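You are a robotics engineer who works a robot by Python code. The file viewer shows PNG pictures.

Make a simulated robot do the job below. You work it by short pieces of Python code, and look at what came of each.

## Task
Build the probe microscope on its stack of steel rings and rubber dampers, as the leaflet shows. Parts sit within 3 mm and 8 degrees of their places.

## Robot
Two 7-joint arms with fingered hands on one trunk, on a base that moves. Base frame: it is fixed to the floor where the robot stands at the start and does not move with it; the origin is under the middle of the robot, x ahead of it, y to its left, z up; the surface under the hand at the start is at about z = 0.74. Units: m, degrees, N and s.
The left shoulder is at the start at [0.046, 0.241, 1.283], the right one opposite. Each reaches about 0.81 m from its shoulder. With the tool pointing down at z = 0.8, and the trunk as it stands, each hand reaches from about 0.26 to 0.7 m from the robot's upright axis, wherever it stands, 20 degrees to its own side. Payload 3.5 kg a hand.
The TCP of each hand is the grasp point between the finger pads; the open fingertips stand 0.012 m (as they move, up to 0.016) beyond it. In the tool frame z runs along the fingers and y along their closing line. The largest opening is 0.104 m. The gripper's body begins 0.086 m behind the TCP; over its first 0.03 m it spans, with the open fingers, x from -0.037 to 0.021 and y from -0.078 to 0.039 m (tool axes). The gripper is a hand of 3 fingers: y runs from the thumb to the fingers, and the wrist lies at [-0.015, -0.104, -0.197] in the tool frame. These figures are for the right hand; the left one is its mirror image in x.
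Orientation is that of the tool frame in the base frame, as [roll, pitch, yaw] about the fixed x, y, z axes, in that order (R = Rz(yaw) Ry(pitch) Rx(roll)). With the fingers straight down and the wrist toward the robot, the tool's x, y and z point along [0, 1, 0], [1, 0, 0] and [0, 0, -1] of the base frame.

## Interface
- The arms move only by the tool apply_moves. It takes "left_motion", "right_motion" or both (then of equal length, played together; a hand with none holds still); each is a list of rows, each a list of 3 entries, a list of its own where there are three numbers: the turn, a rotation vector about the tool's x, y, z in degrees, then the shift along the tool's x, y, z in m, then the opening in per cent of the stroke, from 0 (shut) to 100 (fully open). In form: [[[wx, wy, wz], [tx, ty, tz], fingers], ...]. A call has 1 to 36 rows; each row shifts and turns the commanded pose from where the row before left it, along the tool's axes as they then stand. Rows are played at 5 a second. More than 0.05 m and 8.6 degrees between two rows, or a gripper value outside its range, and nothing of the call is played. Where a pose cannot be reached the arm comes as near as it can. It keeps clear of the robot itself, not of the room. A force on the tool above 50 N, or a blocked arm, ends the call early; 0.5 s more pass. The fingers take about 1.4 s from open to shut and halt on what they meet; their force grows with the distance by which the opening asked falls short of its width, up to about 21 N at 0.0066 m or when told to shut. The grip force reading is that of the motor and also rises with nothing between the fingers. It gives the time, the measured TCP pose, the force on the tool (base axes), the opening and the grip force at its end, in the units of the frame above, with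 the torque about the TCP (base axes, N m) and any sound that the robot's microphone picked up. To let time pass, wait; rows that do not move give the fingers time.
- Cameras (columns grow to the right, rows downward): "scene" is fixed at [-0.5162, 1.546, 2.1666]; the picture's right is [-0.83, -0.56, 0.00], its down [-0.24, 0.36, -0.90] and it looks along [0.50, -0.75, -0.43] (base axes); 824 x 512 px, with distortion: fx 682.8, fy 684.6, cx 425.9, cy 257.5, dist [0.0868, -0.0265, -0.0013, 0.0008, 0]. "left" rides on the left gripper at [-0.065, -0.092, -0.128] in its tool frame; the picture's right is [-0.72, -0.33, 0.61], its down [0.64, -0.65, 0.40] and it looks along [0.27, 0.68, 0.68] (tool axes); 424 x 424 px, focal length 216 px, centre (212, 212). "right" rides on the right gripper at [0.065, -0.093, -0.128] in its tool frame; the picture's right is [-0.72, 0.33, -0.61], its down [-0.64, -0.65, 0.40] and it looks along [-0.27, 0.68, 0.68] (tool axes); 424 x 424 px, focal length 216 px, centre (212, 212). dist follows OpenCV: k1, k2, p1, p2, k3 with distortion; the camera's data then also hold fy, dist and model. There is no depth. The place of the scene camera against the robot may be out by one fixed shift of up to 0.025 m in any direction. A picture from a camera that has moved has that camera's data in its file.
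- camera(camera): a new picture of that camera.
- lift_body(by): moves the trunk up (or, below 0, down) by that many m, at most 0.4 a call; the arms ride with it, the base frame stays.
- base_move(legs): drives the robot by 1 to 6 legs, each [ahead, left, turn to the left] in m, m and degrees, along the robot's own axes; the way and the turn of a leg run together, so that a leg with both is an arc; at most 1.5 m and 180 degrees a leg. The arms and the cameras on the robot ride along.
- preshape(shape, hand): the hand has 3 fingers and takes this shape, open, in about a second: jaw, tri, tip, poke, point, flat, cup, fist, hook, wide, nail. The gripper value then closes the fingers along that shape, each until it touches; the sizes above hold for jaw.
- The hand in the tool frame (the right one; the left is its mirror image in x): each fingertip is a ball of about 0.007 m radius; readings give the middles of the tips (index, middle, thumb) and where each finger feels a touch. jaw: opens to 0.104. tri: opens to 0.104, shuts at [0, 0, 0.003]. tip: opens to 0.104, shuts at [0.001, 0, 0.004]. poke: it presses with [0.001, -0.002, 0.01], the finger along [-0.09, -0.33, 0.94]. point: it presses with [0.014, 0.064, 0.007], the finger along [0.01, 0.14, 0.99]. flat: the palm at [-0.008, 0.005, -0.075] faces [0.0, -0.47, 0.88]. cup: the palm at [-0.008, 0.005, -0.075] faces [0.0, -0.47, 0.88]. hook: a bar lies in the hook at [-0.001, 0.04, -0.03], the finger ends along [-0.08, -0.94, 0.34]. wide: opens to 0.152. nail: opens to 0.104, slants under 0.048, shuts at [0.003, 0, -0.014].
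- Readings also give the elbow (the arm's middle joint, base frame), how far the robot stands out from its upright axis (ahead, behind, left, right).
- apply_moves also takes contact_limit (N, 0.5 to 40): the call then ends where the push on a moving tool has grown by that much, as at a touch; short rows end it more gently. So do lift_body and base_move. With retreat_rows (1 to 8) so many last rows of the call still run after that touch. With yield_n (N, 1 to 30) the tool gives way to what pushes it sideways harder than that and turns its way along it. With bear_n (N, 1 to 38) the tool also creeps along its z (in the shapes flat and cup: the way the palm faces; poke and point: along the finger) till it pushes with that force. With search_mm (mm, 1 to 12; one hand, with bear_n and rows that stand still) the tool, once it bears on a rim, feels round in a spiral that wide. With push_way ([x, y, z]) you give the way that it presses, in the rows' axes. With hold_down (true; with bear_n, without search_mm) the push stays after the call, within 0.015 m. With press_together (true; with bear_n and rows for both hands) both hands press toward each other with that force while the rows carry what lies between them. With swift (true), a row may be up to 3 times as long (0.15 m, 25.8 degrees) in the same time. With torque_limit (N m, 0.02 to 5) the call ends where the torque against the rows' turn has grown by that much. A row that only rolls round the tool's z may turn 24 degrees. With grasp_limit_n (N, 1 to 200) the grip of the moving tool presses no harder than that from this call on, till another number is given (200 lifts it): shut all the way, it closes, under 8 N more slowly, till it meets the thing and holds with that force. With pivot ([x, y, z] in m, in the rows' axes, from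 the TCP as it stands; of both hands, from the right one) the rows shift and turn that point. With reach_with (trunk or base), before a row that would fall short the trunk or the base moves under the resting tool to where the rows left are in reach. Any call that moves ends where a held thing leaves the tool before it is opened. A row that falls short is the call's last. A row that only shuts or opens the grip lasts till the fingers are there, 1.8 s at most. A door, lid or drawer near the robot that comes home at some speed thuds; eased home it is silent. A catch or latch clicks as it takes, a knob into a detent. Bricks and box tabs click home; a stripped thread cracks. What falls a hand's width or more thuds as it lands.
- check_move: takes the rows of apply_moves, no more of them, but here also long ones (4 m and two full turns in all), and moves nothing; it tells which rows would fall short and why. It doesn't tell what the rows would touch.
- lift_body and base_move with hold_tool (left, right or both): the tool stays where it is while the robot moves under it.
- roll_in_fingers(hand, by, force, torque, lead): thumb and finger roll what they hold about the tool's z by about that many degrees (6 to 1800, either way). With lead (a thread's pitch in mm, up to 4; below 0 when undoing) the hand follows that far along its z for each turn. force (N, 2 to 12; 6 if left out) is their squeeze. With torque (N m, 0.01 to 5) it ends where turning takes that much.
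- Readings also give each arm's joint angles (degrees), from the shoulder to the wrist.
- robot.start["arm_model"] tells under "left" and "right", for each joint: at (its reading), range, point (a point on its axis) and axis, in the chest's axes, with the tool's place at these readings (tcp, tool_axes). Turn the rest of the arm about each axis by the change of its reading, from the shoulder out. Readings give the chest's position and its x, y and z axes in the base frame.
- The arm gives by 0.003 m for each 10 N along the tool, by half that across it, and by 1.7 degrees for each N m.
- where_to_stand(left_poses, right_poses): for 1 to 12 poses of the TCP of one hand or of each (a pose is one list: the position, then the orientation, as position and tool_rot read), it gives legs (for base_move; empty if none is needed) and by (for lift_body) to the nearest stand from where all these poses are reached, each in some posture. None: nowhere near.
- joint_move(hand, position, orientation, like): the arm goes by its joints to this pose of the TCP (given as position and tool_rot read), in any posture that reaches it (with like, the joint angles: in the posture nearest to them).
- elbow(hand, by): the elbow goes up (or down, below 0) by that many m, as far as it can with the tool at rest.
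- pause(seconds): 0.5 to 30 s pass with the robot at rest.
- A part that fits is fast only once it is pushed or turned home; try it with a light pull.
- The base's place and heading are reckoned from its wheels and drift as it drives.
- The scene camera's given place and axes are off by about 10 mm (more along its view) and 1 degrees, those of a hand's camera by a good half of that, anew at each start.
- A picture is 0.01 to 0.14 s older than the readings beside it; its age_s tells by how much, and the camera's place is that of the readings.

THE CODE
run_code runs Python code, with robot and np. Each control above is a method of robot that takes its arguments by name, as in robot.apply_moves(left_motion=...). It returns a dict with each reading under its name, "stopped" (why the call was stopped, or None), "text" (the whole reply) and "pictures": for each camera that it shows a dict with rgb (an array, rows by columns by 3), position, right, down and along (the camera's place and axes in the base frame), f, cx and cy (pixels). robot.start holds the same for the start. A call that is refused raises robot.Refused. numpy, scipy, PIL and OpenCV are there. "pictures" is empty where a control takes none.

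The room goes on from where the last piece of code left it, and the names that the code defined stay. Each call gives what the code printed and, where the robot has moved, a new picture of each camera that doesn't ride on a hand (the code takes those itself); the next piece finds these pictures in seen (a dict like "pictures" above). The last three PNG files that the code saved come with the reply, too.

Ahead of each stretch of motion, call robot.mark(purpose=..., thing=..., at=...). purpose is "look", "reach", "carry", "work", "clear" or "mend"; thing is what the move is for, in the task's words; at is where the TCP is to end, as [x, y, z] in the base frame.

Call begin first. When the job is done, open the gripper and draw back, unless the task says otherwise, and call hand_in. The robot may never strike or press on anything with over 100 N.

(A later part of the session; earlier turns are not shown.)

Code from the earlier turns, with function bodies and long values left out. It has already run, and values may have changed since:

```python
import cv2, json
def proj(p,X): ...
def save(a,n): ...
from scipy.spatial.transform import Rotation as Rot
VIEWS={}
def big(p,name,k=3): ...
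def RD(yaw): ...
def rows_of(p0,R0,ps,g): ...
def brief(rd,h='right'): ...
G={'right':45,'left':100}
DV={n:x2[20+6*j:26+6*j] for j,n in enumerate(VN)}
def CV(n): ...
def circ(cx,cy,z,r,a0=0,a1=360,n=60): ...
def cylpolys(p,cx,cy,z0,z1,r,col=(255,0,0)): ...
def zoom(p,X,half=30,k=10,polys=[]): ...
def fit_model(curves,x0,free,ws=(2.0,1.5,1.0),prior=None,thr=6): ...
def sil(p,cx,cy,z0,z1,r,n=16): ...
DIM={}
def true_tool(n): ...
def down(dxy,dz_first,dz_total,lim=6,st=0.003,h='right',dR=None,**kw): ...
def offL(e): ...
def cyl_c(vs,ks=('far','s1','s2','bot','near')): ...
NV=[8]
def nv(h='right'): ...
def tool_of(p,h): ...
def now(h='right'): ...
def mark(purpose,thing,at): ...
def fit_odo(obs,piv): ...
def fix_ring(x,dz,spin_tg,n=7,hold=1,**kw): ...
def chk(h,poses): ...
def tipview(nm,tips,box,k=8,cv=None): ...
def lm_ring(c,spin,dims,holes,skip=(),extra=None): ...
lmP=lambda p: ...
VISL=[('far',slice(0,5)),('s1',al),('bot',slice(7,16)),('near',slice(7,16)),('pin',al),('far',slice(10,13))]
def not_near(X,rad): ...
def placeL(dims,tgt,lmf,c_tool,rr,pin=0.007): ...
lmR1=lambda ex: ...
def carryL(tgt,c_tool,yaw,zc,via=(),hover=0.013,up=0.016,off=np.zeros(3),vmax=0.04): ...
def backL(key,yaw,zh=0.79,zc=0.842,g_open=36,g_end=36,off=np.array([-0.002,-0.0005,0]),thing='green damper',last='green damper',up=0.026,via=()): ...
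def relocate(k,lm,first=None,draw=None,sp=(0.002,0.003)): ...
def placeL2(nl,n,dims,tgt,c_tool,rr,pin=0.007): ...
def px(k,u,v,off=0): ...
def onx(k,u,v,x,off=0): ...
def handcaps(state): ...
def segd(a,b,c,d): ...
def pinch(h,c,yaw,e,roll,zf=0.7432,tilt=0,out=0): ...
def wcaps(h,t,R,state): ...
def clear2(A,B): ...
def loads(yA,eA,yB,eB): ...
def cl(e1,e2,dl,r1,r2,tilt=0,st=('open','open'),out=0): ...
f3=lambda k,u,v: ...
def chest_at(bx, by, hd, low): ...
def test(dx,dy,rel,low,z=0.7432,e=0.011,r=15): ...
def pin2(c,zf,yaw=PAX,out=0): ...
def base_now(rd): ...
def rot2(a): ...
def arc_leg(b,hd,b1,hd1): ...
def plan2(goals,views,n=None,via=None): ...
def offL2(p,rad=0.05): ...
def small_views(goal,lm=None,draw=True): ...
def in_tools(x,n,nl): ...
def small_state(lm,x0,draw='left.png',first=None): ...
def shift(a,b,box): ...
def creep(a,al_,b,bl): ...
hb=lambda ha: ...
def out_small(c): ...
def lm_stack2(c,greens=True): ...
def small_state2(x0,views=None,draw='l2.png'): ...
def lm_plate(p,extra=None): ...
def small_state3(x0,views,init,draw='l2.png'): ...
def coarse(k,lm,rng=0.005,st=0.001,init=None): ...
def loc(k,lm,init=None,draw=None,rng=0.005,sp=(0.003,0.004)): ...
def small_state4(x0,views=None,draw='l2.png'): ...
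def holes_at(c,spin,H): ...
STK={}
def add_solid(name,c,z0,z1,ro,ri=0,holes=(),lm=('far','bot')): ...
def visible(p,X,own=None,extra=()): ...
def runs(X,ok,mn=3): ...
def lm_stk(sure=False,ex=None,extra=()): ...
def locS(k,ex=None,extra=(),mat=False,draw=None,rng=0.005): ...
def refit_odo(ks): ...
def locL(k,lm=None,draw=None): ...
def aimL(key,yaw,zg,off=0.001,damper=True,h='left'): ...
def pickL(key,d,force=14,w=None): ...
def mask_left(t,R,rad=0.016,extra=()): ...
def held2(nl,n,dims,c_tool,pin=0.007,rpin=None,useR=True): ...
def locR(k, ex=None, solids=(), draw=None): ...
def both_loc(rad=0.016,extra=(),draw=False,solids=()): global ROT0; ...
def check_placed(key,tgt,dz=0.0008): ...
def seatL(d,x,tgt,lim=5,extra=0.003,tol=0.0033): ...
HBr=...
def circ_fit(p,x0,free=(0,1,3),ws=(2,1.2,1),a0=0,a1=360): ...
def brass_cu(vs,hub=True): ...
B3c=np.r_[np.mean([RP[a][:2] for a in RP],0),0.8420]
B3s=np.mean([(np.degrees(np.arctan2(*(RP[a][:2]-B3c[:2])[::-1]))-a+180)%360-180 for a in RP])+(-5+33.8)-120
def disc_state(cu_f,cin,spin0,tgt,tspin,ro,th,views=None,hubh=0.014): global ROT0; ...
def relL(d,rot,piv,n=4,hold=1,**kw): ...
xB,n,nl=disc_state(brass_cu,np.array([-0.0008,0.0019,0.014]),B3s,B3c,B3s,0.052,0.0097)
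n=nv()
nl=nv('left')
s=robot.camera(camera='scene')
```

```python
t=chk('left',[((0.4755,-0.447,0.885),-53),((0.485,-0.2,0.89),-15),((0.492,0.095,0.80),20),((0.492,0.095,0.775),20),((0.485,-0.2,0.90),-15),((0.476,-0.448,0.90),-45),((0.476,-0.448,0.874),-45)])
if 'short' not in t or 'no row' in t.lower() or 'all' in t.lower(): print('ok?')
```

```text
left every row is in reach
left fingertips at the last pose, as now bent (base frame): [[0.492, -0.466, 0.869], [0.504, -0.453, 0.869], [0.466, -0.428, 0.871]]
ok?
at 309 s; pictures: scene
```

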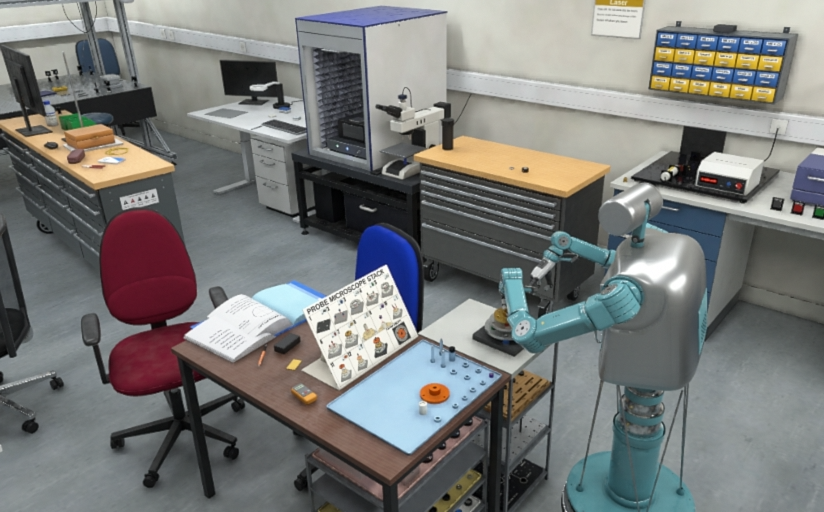

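```python
rd=backL('tube',20,zh=0.799,zc=0.875,g_open=52,g_end=42,off=np.array([-0.003,-0.003,0]),thing='white tube',last='brass stage',up=0.022)
d,im=aimL('tube',20,0.775,off=0.0012,damper=False)
save(im,'left.png');nl='l%d'%NV[0];big(VIEWS[nl],'l2.png')
n=nv();locR(n);pr=CV(n)
save(zoom(pr,np.array([0.4771,-0.4486,0.84]),60,8,[(proj(pr,circ(0.4771,-0.4486,0.8423,0.0519)),(255,0,0)),(proj(pr,circ(0.4771,-0.4486,0.856,0.0145)),(255,0,0))]+[(proj(pr,circ(h[0],h[1],0.8423,h[2])),(255,0,0)) for h in STK['brass']['holes']]),'right.png')
```

```text
{'stopped': None, 'time_s': 317.0, 'position': [0.489, 0.0995, 0.7988], 'tool_rot': [-179.9, -0.1, 110.5], 'force': [0.5, 0.2, 0.7], 'moment': [0.01, -0.02, 0.03], 'opening': 0.0428, 'finger_force': 0.1, 'shape': 'tri', 'fingertips': [[-0.0085, 0.0285, 0.004], [0.0091, 0.0277, 0.0035], [0.0005, -0.0283, 0.0026]], 'joint angles': [44.3, 49.5, -31.3, 73.5, 42.2, -56.0, 23.3], 'elbow': [0.1115, 0.0465, 1.0109]}
  >> ["left joints allow a turn about the tool's z of: [60.0, -90.0]"]
  err mm [-0.2 -1.5 -1.3]
locate l153 n 81 med 0.15 [ 6.48 -4.43  3.79] [-2.41 -0.57  1.22] sd [1.01 0.9  0.62]
l153 tube [0.4938 0.0978] (91, 0.2) shift from map [-1.2 -0.4] to go mm [  0.8   0.5 -22.4] rot [ 0.32 -2.37 -1.2 ] true-rep [ 1.3  3.7 -0.3]
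at 317 s; pictures: scene, left.png, l2.png, right.png
```

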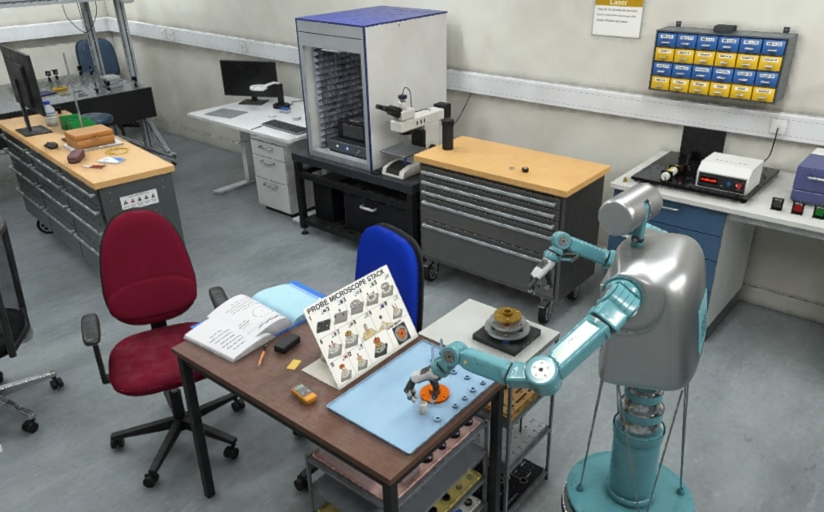

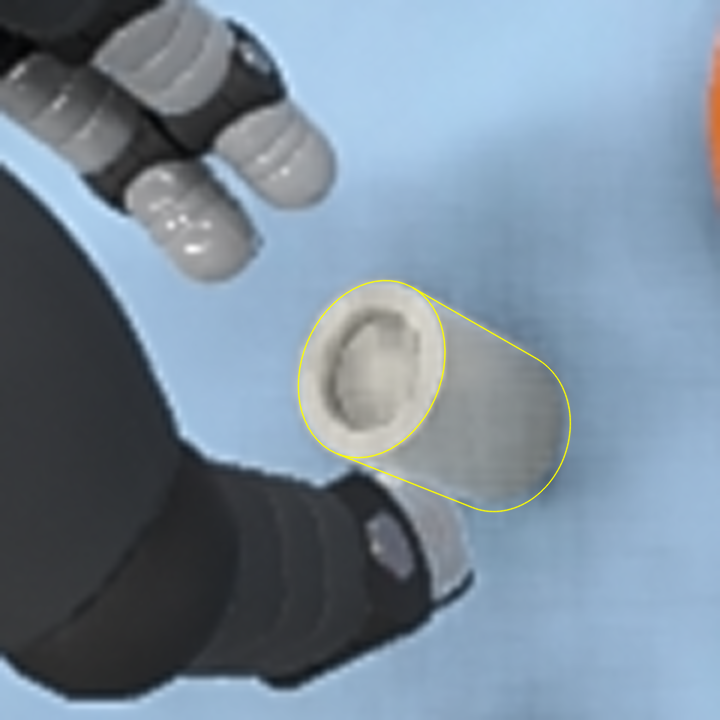

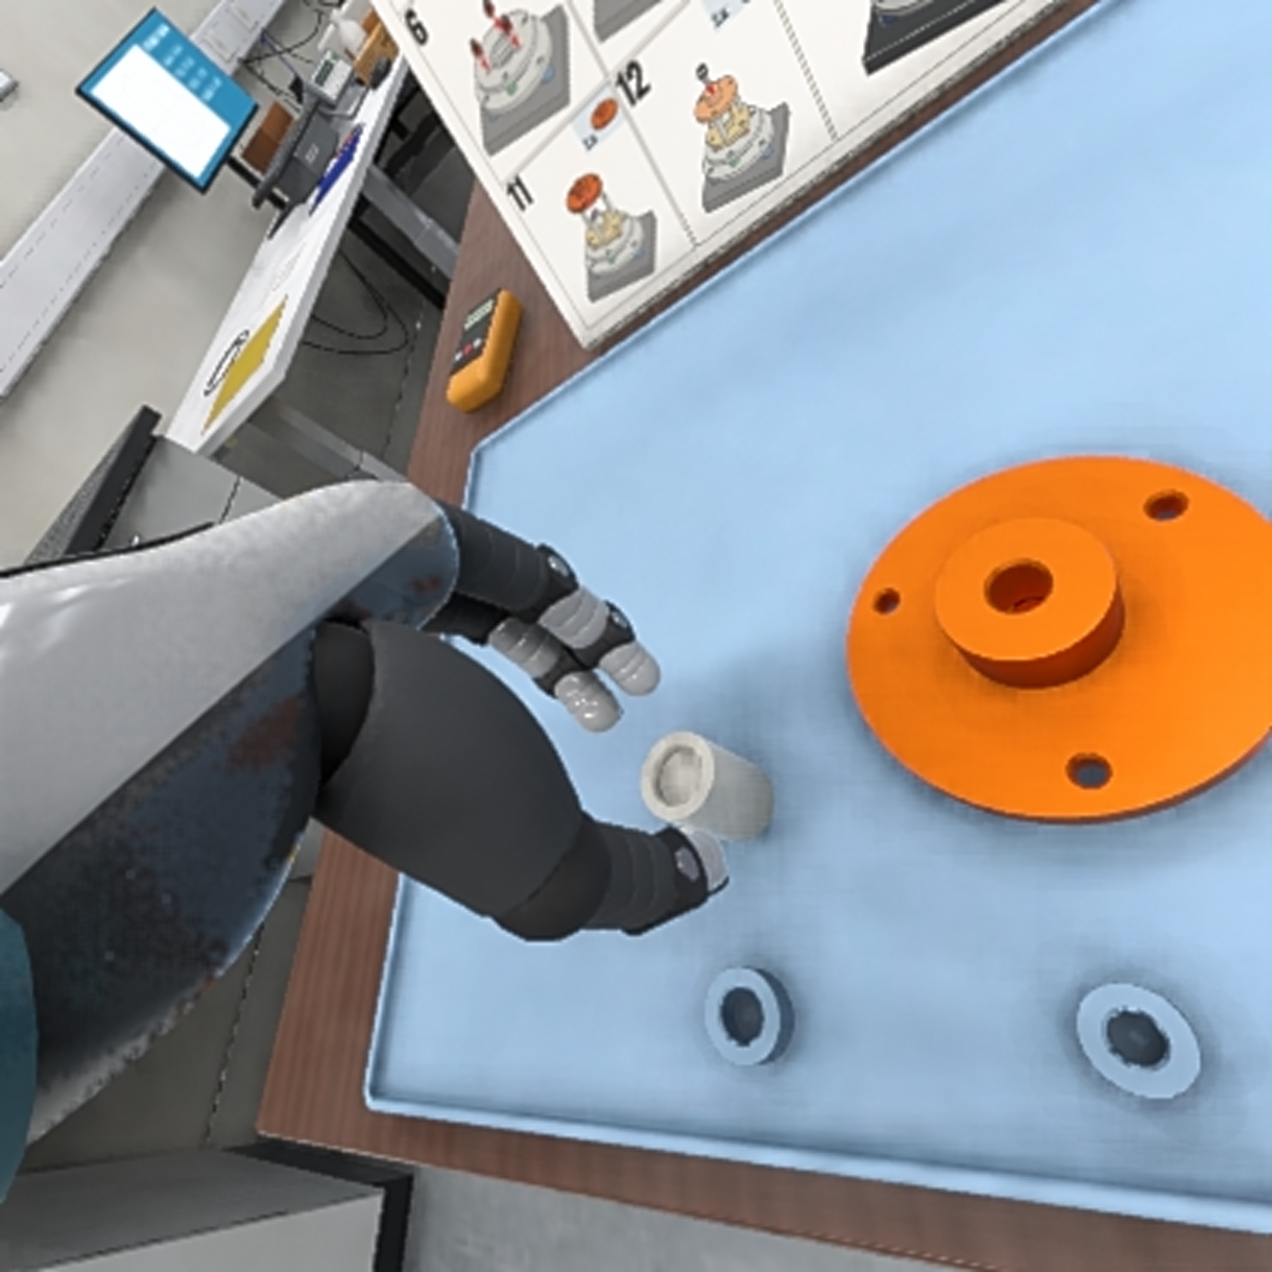

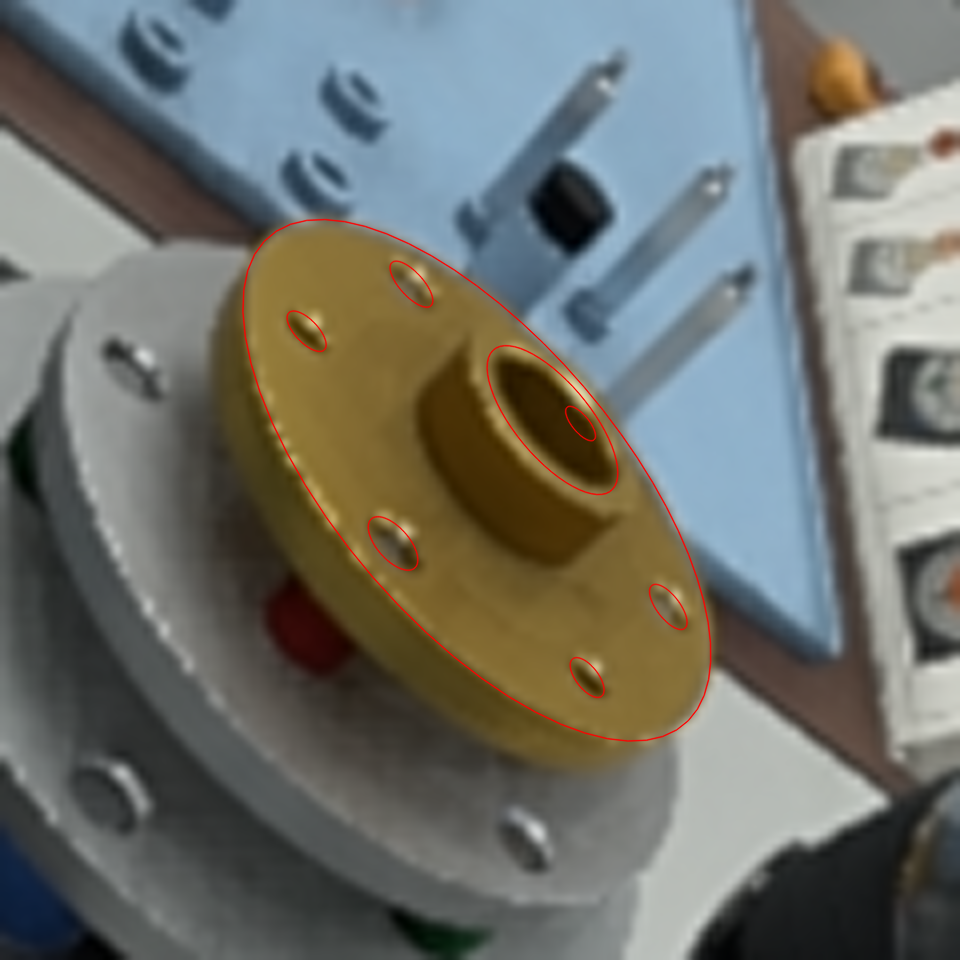

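```python
ok,cT=pickL('tube',np.array([0.0012,0.0005,-0.0228]),force=14)
print(ok,cT)
nl='l%d'%NV[0];p=CV(nl);t,R=true_tool(nl)
x,st_,E=fit_model(cyl_c([(p,offL)]),DIM['tube'],[0,1],ws=(2.5,1.5,1.0));print(x,st_,'in tool',R.T@(x[:3]-t),'rot',Rot.from_matrix(R@RD(20).T).as_rotvec(degrees=True))
print(VISL)
```

```text
{'stopped': None, 'time_s': 319.5, 'position': [0.4901, 0.1011, 0.7758], 'tool_rot': [-179.9, -0.2, 110.5], 'force': [0.1, 0.2, -0.4], 'mean force': [-0.01, -0.07, 0.3], 'moment': [0.02, -0.04, -0.03], 'opening': 0.0193, 'finger_force': 10.4, 'shape': 'tri', 'fingertips': [[-0.0086, 0.015, 0.0045], [0.0086, 0.0166, 0.0042], [-0.0001, -0.0182, 0.0031]], 'touch': [[-0.0069, 0.0116, 0.0037], [0.0075, 0.0118, 0.0034], [0.0012, -0.0126, 0.0025]], 'joint angles': [43.6, 47.7, -31.7, 69.9, 41.3, -52.7, 22.3], 'elbow': [0.1096, 0.041, 0.9992]}
  >> ["left joints allow a turn about the tool's z of: [50.0, -90.0]"]
  moved mm [  0.4   2.3 -22.6]
locate l155 n 64 med 0.17 [ 2.1  -4.75  3.81] [-2.32 -0.08 -0.01] sd [0.72 0.66 0.63]
l155 bottom in tool [-0.0008  0.0029  0.0319]
True [-0.00076625  0.00290267  0.03186989]
[0.49045801 0.09801282 0.74342299 0.77922909 0.01295589] (22, 0.14) in tool [ 0.00062336 -0.00148046  0.03169256] rot [ 0.80008463 -2.17639833  0.05605279]
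[('far', slice(0, 5, None)), ('s1', slice(None, None, None)), ('bot', slice(7, 16, None)), ('near', slice(7, 16, None)), ('pin', slice(None, None, None)), ('far', slice(10, 13, None))]
at 320 s; pictures: scene, right.png
```

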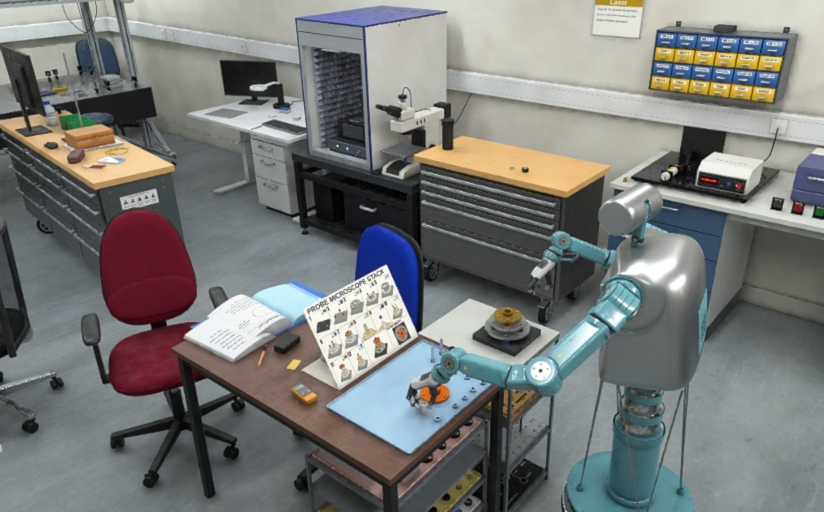

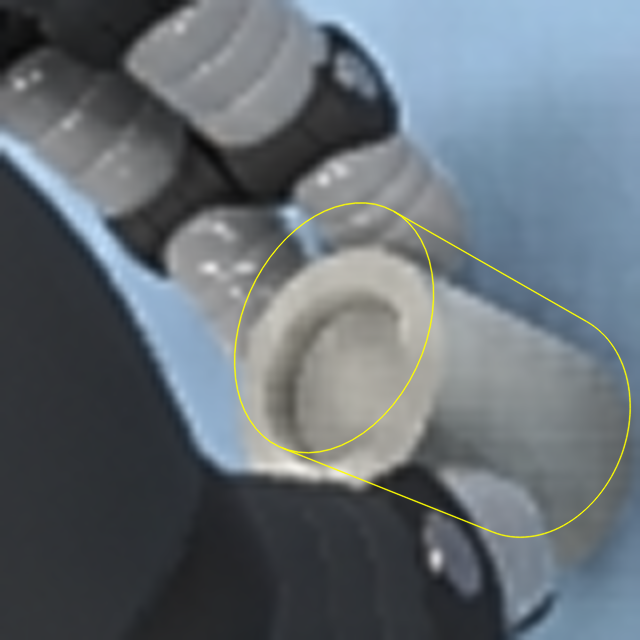

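```python
def cyl_cu(vs,L,r,parts,extra_c=()):
    """x: bottom centre, tilts; parts: dict cam->list of (key,slice); extra_c: list of (cam,z,r,a0,a1) circles"""
    def cu(x):
        Rr=Rot.from_rotvec([x[3],x[4],0]).as_matrix();c=x[:3];out=[]
        for p,mf in vs:
            k=p['cam'][0];q={'position':Rr.T@(p['position']-c)};S_=sil(q,0,0,0,L,r,24)
            out+=[(p,p['rgb'],S_[kk][sl]@Rr.T+c,0,mf) for kk,sl in parts[k]]
            a=np.degrees(np.arctan2(q['position'][1],q['position'][0]))
            out+=[(p,p['rgb'],circ(0,0,z,r_,a+a0,a+a1,n=20)@Rr.T+c,0,mf) for kk,z,r_,a0,a1 in extra_c if kk==k]
        return out
    return cu
def pols_of(cu,x,E):
    pol={'l':[],'r':[]}
    for c_,(e,nr,ok) in zip(cu(x),E):
        k=c_[0]['cam'][0];pol[k].append((proj(c_[0],c_[2]),(255,0,0)));pol[k]+=[(q,(0,255,0)) for q in e[ok]]
    return pol
A_=slice(None)
nl=nv('left');locL(nl);p=CV(nl);t,R=true_tool(nl)
TP={'l':[('far',slice(0,10)),('s1',A_),('bot',slice(8,24)),('near',slice(8,24))],'r':[('s1',A_),('s2',A_),('bot',A_)]}
cu=cyl_cu([(p,None)],0.0358,0.01296,TP,[('l',0.0358,0.0090,0,360)])
x,st_,E=fit_model(cu,np.r_[t+R@np.array([0.0006,-0.0005,0.0317]),0,0],range(5),ws=(3,2,1.2,1),thr=4,prior=np.array([.001,.001,.0005,.05,.05]))
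print(x,st_,'in tool',R.T@(x[:3]-t),'tilt',np.degrees(x[3:]),'axis in tool',R.T@Rot.from_rotvec([x[3],x[4],0]).apply([0,0,1]))
save(zoom(p,x[:3]+[0,0,0.018],40,12,pols_of(cu,x,E)['l']),'left.png')
```

```text
locate l156 n 64 med 0.17 [ 2.11 -4.7   3.79] [-2.31 -0.09 -0.01] sd [0.73 0.66 0.64]
[ 0.4905103   0.09794206  0.74346534  0.00661122 -0.0277736 ] (72, 0.1) in tool [ 0.00054169 -0.00145816  0.03164529] tilt [ 0.37879517 -1.59131017] axis in tool [ 0.00336502  0.0118529  -0.99992409]
at 320 s; pictures: left.png
```

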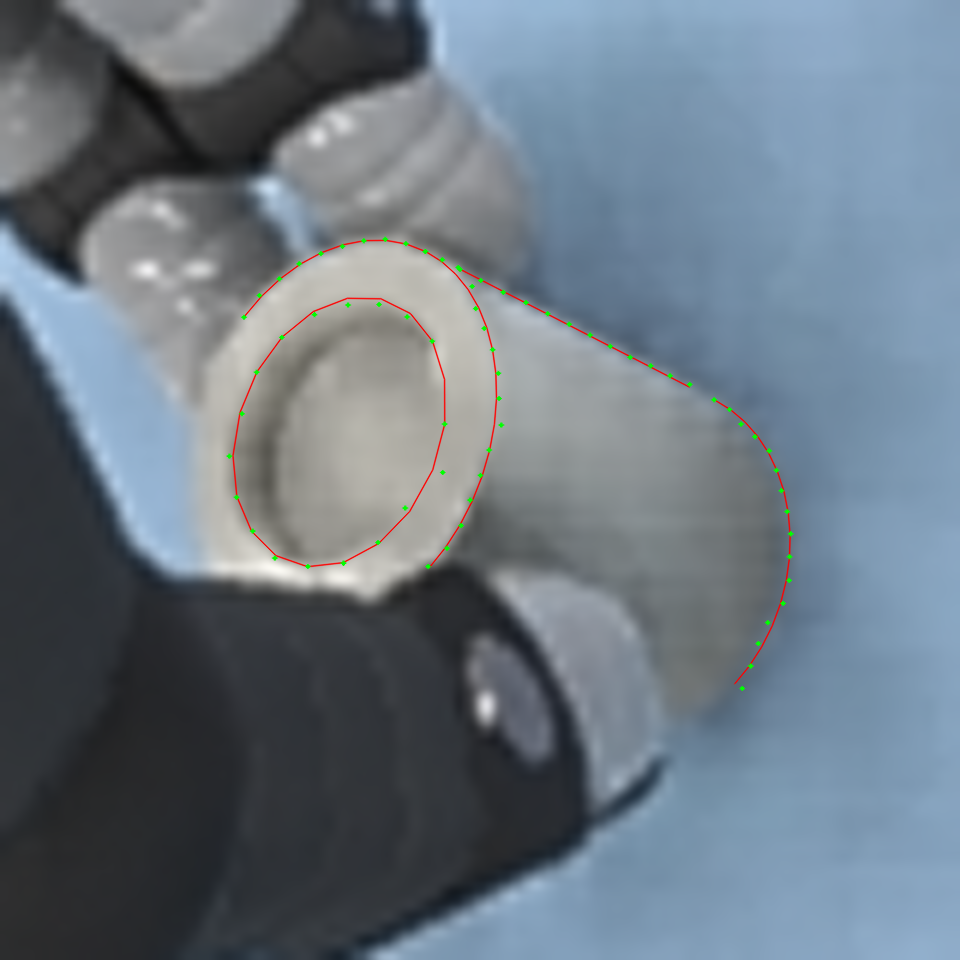

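```python
cT=np.array([0.0005,-0.0012,0.0317]);HUB=np.array([0.4771,-0.4486,0.856])
mark('carry','white tube',[0.4771,-0.4486,0.8745])
rd=carryL(HUB,cT,-45,0.905,hover=0.008,off=np.array([-0.001,-0.001,0]))
def cyl_state(cin,L,r,parts,extra_c,tgt,rr,rad=0.016,thr=5,capr=None):
    capr=capr or r+0.002
    n,nl=both_loc(rad,extra=[([cin[0],cin[1],cin[2]-L],list(cin),capr)],draw=True)
    pl,pr=CV(nl),CV(n);t,R=true_tool(nl)
    for vs in ([(pl,None)],[(pl,None),(pr,None)]):
        cu=cyl_cu(vs,L,r,parts,extra_c)
        x,st_,E=fit_model(cu,np.r_[t+R@np.array(cin),0,0],range(5),ws=(2.5,1.5,1),thr=thr,prior=np.array([.001,.001,.001,.05,.05]))
        print(len(vs),np.round(x[:3],4),st_,'in tool',np.round(R.T@(x[:3]-t),4),'tilt',np.round(np.degrees(x[3:]),1),'to go mm',np.round((tgt-x[:3])*1000,1))
    pol=pols_of(cu,x,E)
    save(np.hstack([zoom(pl,x[:3]+[0,0,L/3],45,10,pol['l']+[(proj(pl,circ(*tgt,rr)),(255,255,0))]),zoom(pr,x[:3]+[0,0,L/3],30,15,pol['r']+[(proj(pr,circ(*tgt,rr)),(255,255,0))])]),'left.png')
    print('tool rot',np.round(Rot.from_matrix(R@tool_of(VIEWS[nl],'left')[1].T).as_rotvec(degrees=True),2))
    return x,n,nl
x,n,nl=cyl_state(cT,0.0358,0.01296,TP,[('l',0.0358,0.0090,0,360)],HUB,0.0135)
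```

```text
{'stopped': None, 'time_s': 324.8, 'position': [0.4811, -0.4457, 0.8975], 'tool_rot': [-179.9, 0.0, 45.7], 'force': [0.3, 0.3, -0.3], 'moment': [0.01, 0.01, -0.02], 'opening': 0.0174, 'finger_force': 13.8, 'shape': 'tri', 'fingertips': [[-0.0086, 0.0137, 0.0043], [0.0089, 0.0162, 0.0024], [-0.0001, -0.0182, 0.0031]], 'touch': [[-0.0074, 0.01, 0.0045], [0.0085, 0.0112, 0.0028], [0.0008, -0.0127, 0.0032]], 'joint angles': [64.7, 5.1, -57.4, 87.7, 43.4, -76.2, 12.1], 'elbow': [0.2512, -0.1523, 1.0041]}
  >> ["left joints allow a turn about the tool's z of: [70.0, -90.0]"]
  err mm [ 0.7 -0.8 -0.1]
locate l158 n 408 med 0.27 [ 1.71 -1.6  -0.53] [-0.44 -0.21  0.11] sd [0.25 0.24 0.16]
right camera moved [ 0.04 -0.19]
locate r157 n 635 med 0.24 [ 1.66 -0.51 -0.  ] [-0.03  0.11  0.24] sd [0.19 0.19 0.2 ]
left true-rep [0.4 1.  1. ]
1 [ 0.4783 -0.4495  0.8656] (70, 0.14) in tool [ 0.0014 -0.0005  0.031 ] tilt [-0.1 -0.7] to go mm [-1.2  0.9 -9.6]
2 [ 0.4782 -0.4494  0.8657] (111, 0.18) in tool [ 0.0014 -0.0006  0.0309] tilt [ 0.  -0.7] to go mm [-1.1  0.8 -9.7]
tool rot [-0.46 -0.16 -0.11]
at 325 s; pictures: scene, l2.png, left.png
```

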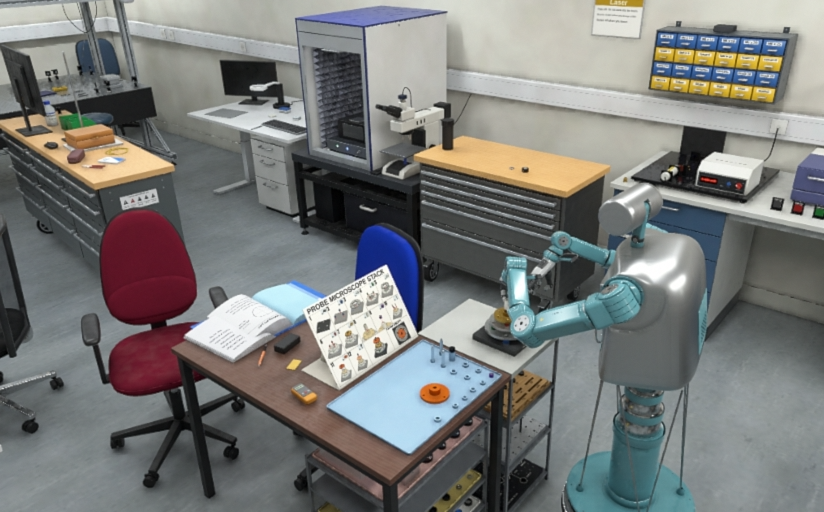

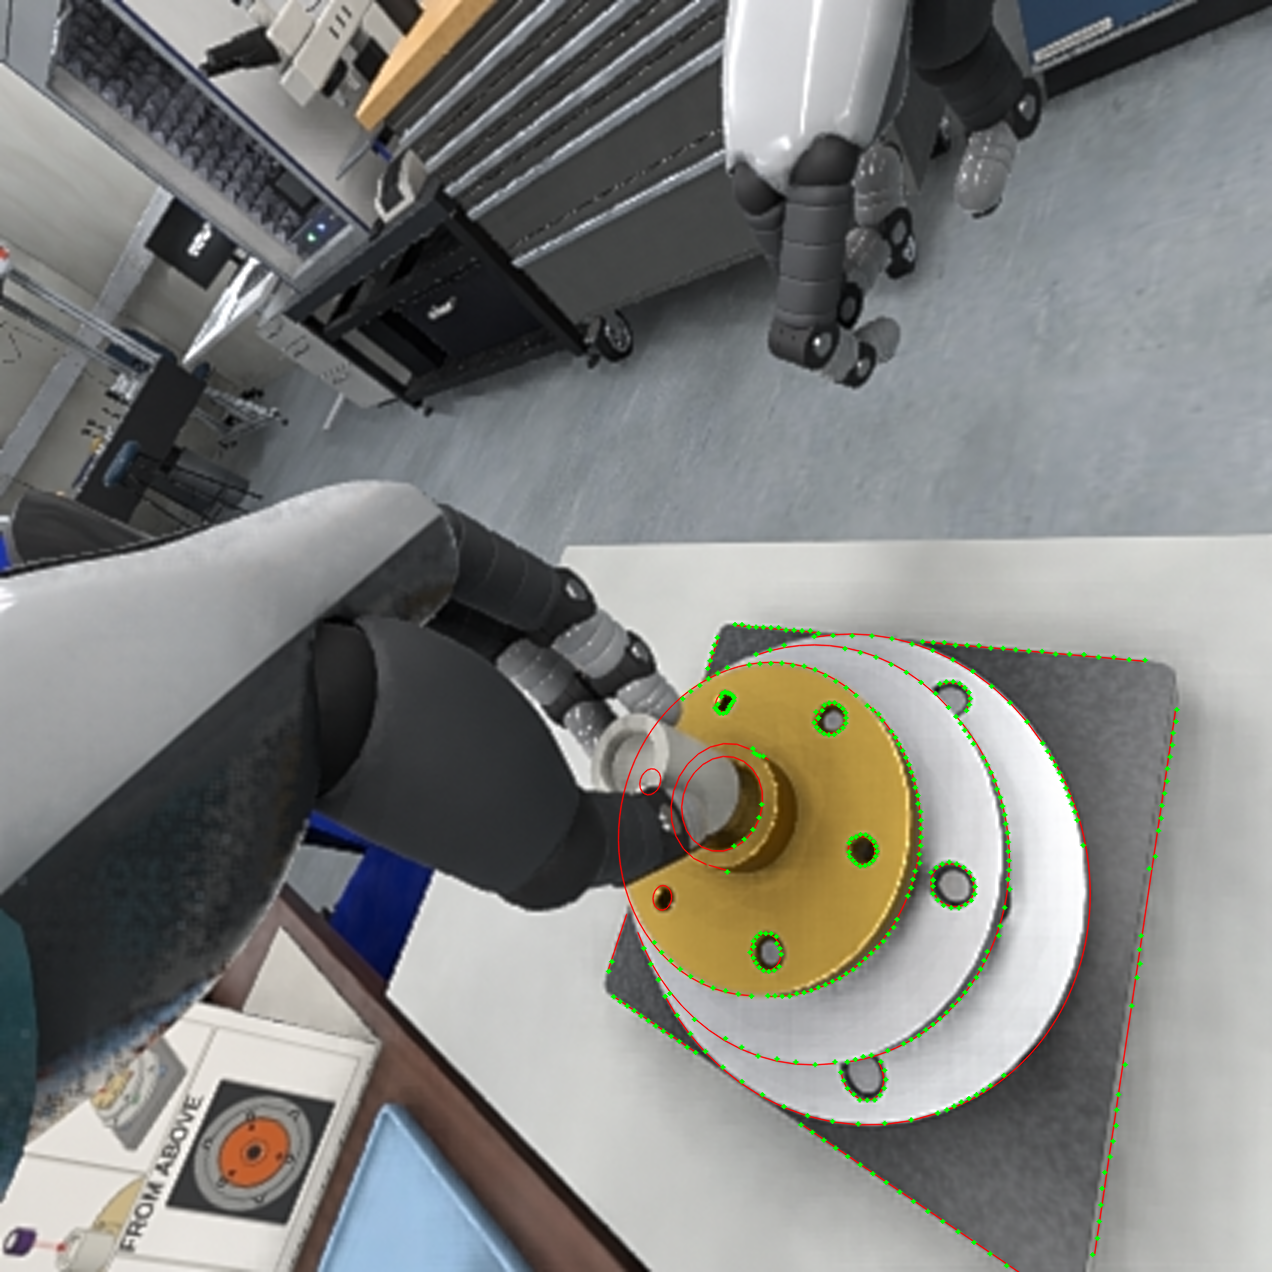

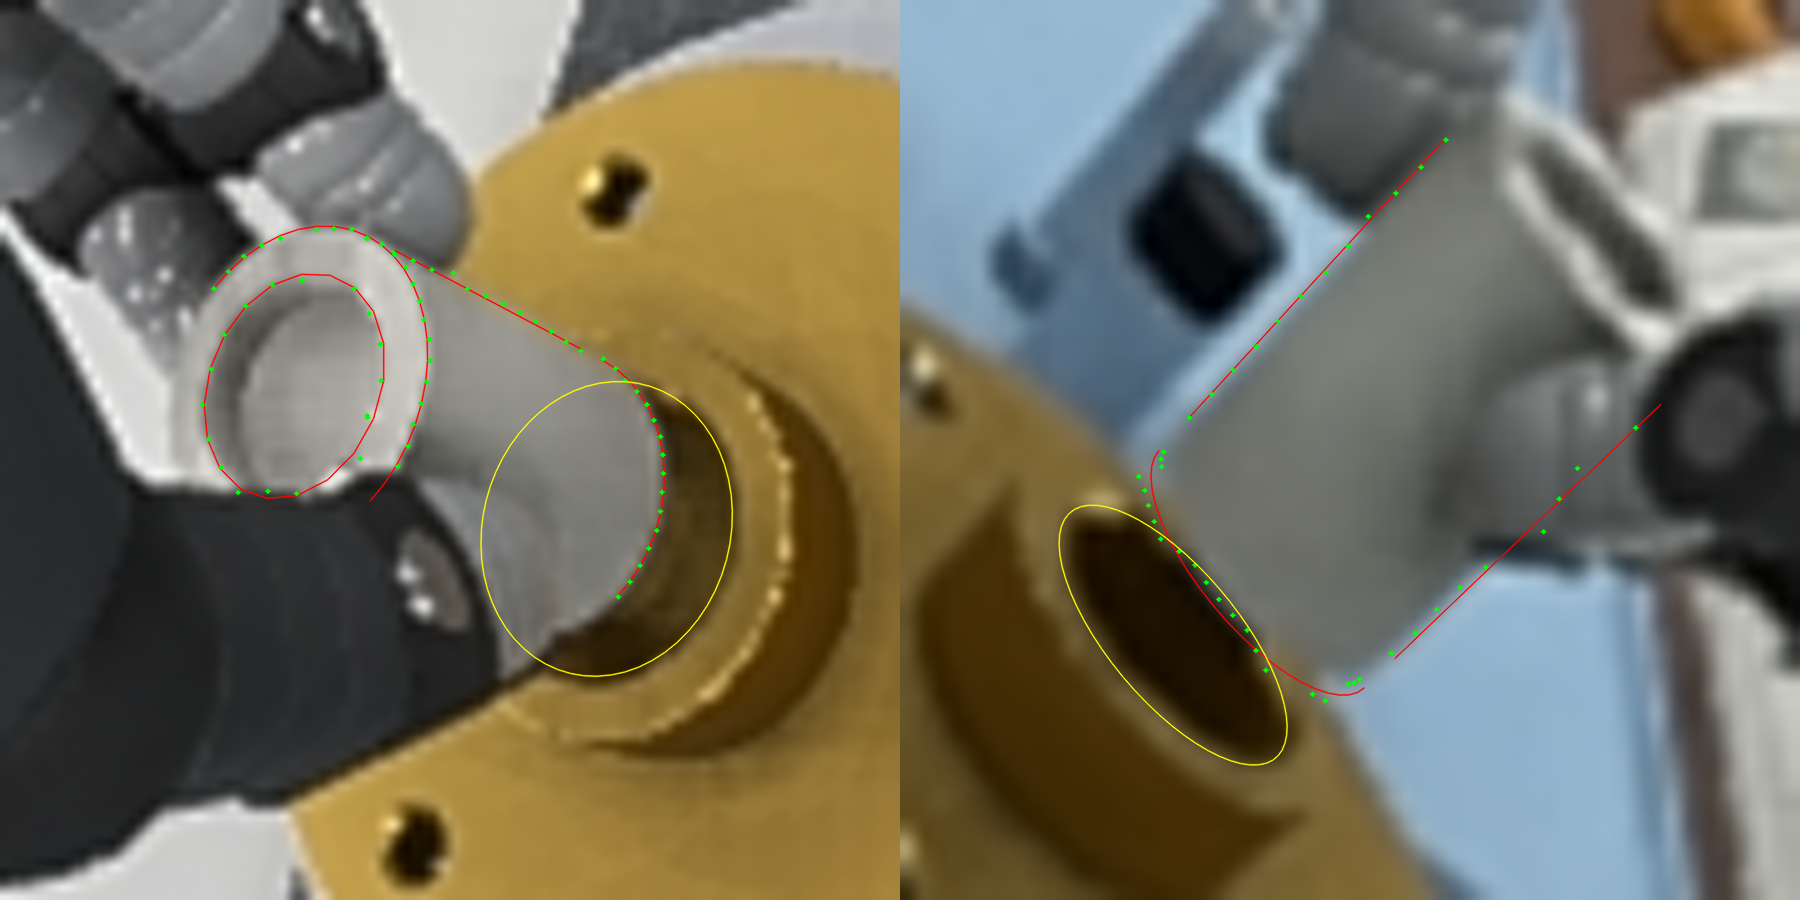

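```python
rd=down((-0.0011,0.0008),0.006,0.0262,lim=5,h='left')
x,n,nl=cyl_state(np.array([0.0014,-0.0006,0.0309]),0.0358,0.01296,{'l':[('far',slice(0,10)),('s1',slice(5,12)),('near',slice(8,24))],'r':[('s1',slice(6,12)),('near',slice(2,14))]},[('l',0.0358,0.0090,0,360)],np.r_[HUB[:2],0.8425],0.0135)
```

```text
{'stopped': None, 'time_s': 326.8, 'position': [0.4803, -0.4452, 0.8741], 'tool_rot': [179.9, 0.0, 45.7], 'force': [-0.3, 1.6, 3.8], 'moment': [0.0, -0.03, -0.01], 'opening': 0.0169, 'finger_force': 13.4, 'shape': 'tri', 'fingertips': [[-0.0086, 0.0137, 0.0043], [0.0087, 0.0159, 0.0037], [-0.0001, -0.0182, 0.0031]], 'touch': [[-0.0072, 0.01, 0.0034], [0.0072, 0.0117, 0.0043], [0.001, -0.0127, 0.0028]], 'joint angles': [62.3, 5.6, -58.4, 86.8, 41.9, -73.2, 11.3], 'elbow': [0.2466, -0.1517, 0.996]}
  >> ["left joints allow a turn about the tool's z of: [70.0, -100.0]"]
  moved mm [ -1.4   0.1 -23.1] at [ 0.4759 -0.4515  0.8725]
locate l160 n 386 med 0.24 [ 2.36 -1.68 -0.18] [-0.43 -0.25  0.11] sd [0.23 0.2  0.12]
left true-rep [0.7 1.5 0.6]
1 [ 0.4774 -0.4489  0.8418] (50, 0.13) in tool [ 0.0015 -0.0005  0.0312] tilt [-0.1 -0.5] to go mm [-0.3  0.3  0.7]
2 [ 0.4765 -0.4487  0.8426] (66, 0.13) in tool [ 0.001  -0.0012  0.0304] tilt [-0.1 -0.1] to go mm [ 0.6  0.1 -0.1]
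tool rot [-0.48 -0.12 -0.11]
at 327 s; pictures: scene, l2.png, left.png
```

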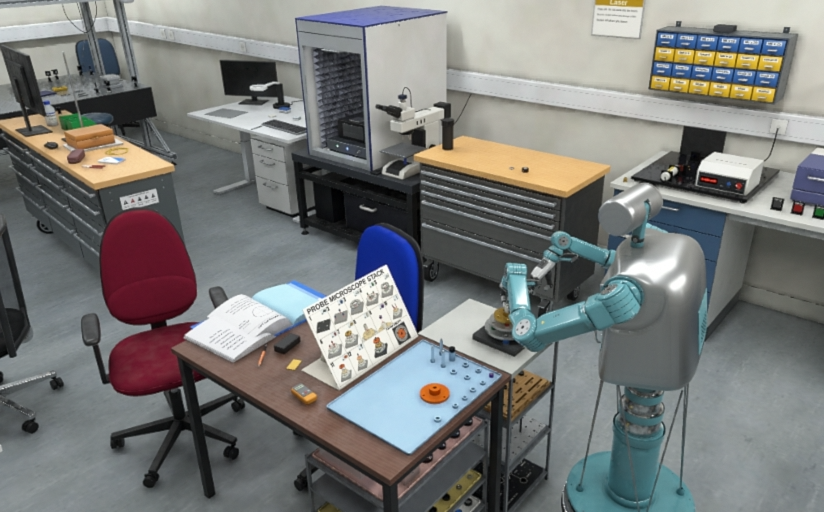

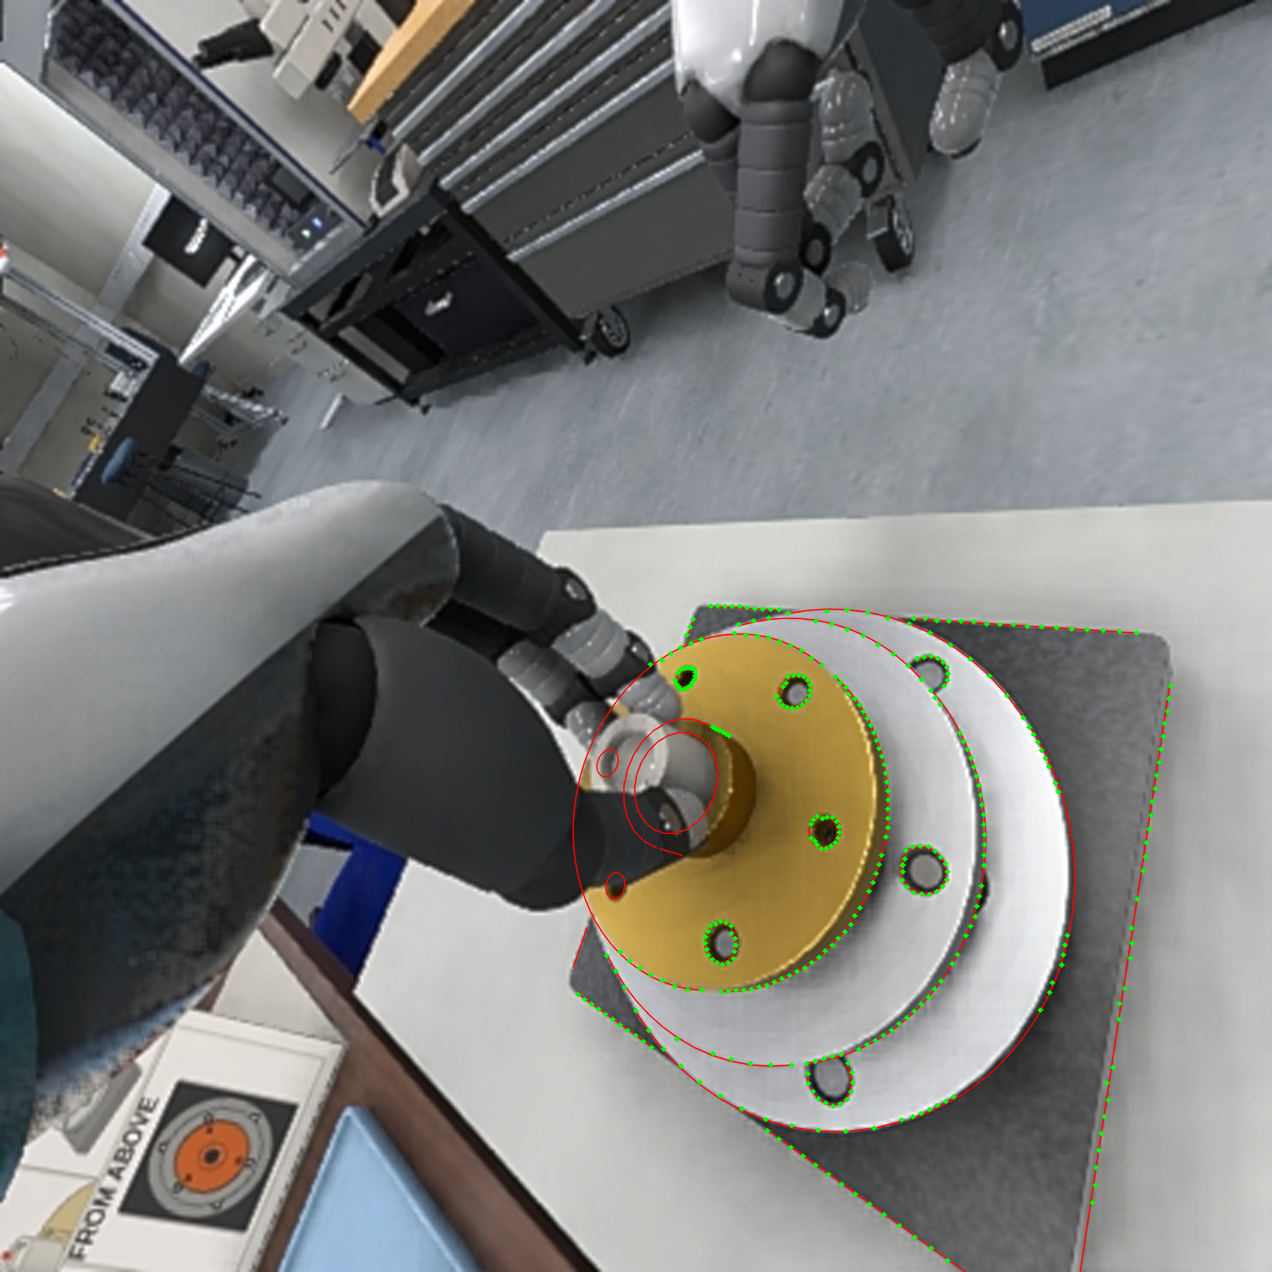

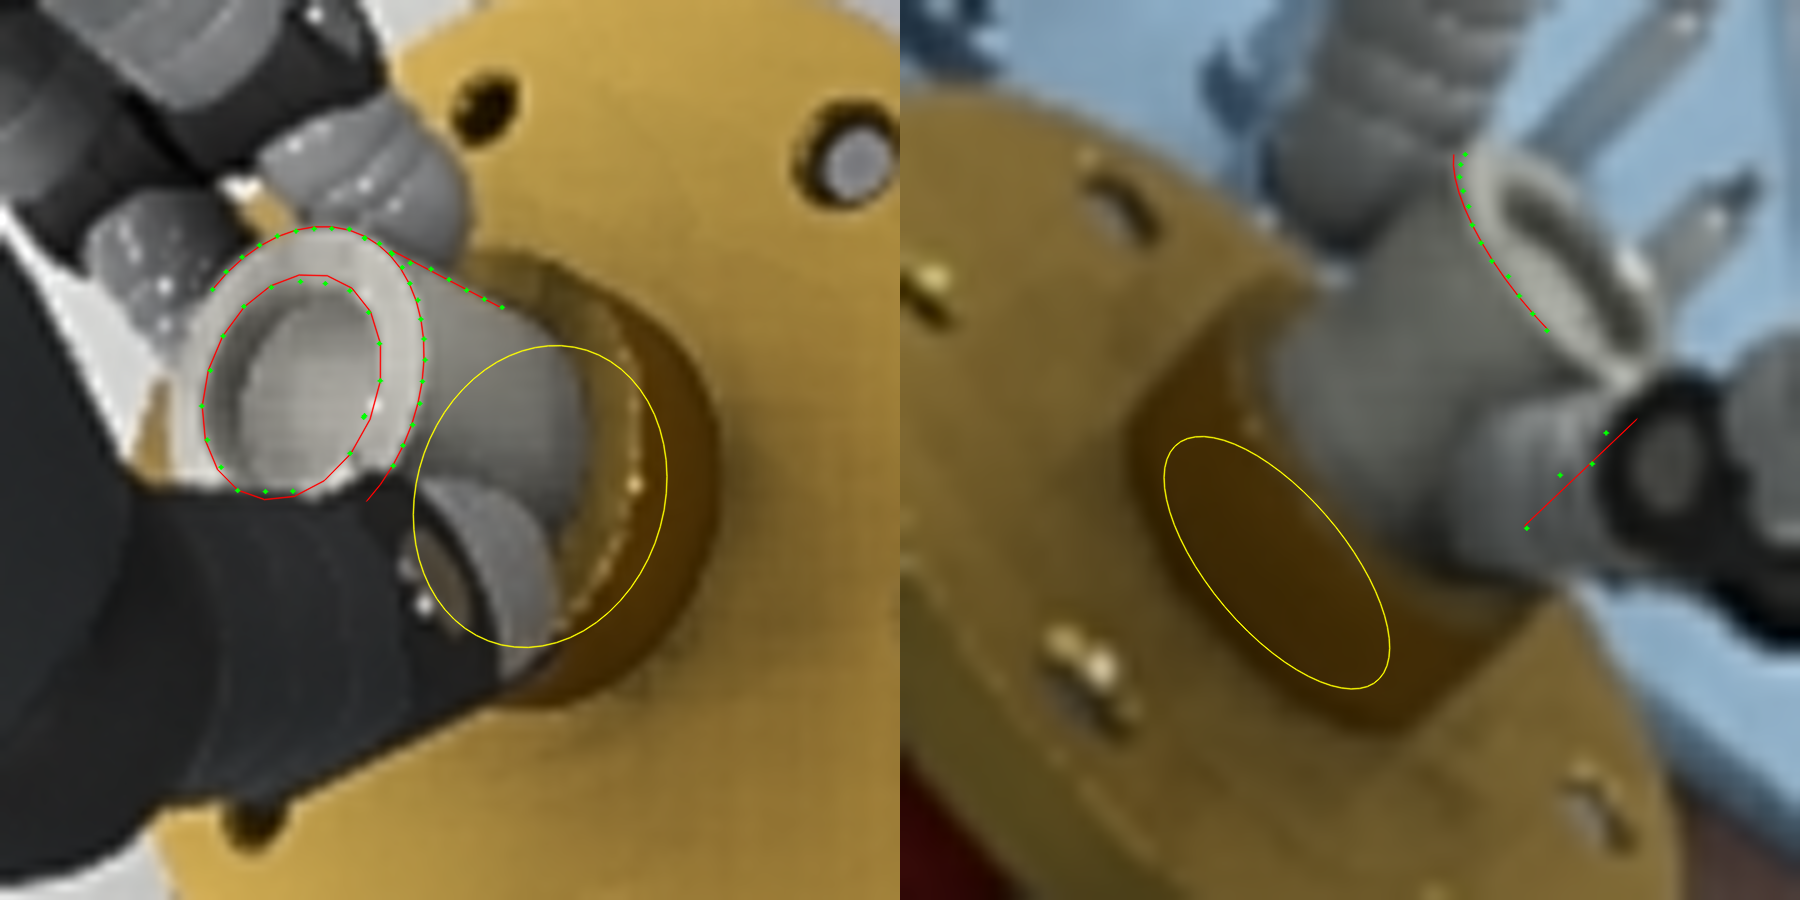

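```python
xT=np.array([0.4771,-0.4488,0.8422]);pl=CV(nl)
top=circ_fit(pl,[0.4772,-0.4486,0.8778,0.0090],free=(0,1,3));print('mouth',top)
a=np.degrees(np.arctan2(pl['position'][1]-xT[1],pl['position'][0]-xT[0]))
for rr in (0.0083,0.0086,0.009):
    f_=circ_fit(pl,[top[0][0],top[0][1],0.874,rr],free=(2,),a0=a+120,a1=a+240);print(rr,'depth',round((0.8778-f_[0][2])*1000,1),f_[1])
P=np.array([0.403,-0.1902,0.75]);c=[]
for k,v in VIEWS.items():
    if k not in DV: continue
    p=CV(k);d=P-p['position'];z=d@p['along']
    if z<0.05: continue
    uv=proj(p,P)
    if (uv>25).all() and (uv<400).all(): c.append((round(z,3),k,np.round(uv)))
c.sort(key=lambda q:q[0]);print(c[:14])
ims=[zoom(CV(k),P,50,5,cylpolys(CV(k),0.403,-0.1902,0.7432,0.756,0.008,(255,255,0))) for _,k,_ in c[:6]]
save(np.vstack([np.hstack(ims[:3]),np.hstack(ims[3:6])]),'left.png')
```

```text
mouth (array([ 0.47705695, -0.44877175,  0.8778    ,  0.00883095]), (35, 0.18))
0.0083 depth 3.9 (33, 0.1)
0.0086 depth 4.3 (35, 0.1)
0.009 depth 4.7 (33, 0.12)
[(np.float64(0.145), 'r3', array([ 44., 351.])), (np.float64(0.152), 'l76', array([284., 257.])), (np.float64(0.168), 'l83', array([302., 186.])), (np.float64(0.169), 'l132', array([387.,  48.])), (np.float64(0.17), 'l75', array([293., 264.])), (np.float64(0.172), 'l125', array([342., 104.])), (np.float64(0.18), 'l120', array([263., 208.])), (np.float64(0.182), 'l130', array([392.,  73.])), (np.float64(0.184), 'l81', array([309., 194.])), (np.float64(0.186), 'r1', array([ 30., 174.])), (np.float64(0.188), 'l123', array([350., 126.])), (np.float64(0.194), 'r2', array([ 55., 259.])), (np.float64(0.196), 'l119', array([273., 220.])), (np.float64(0.202), 'l74', array([319., 276.]))]
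at 327 s; pictures: left.png
```

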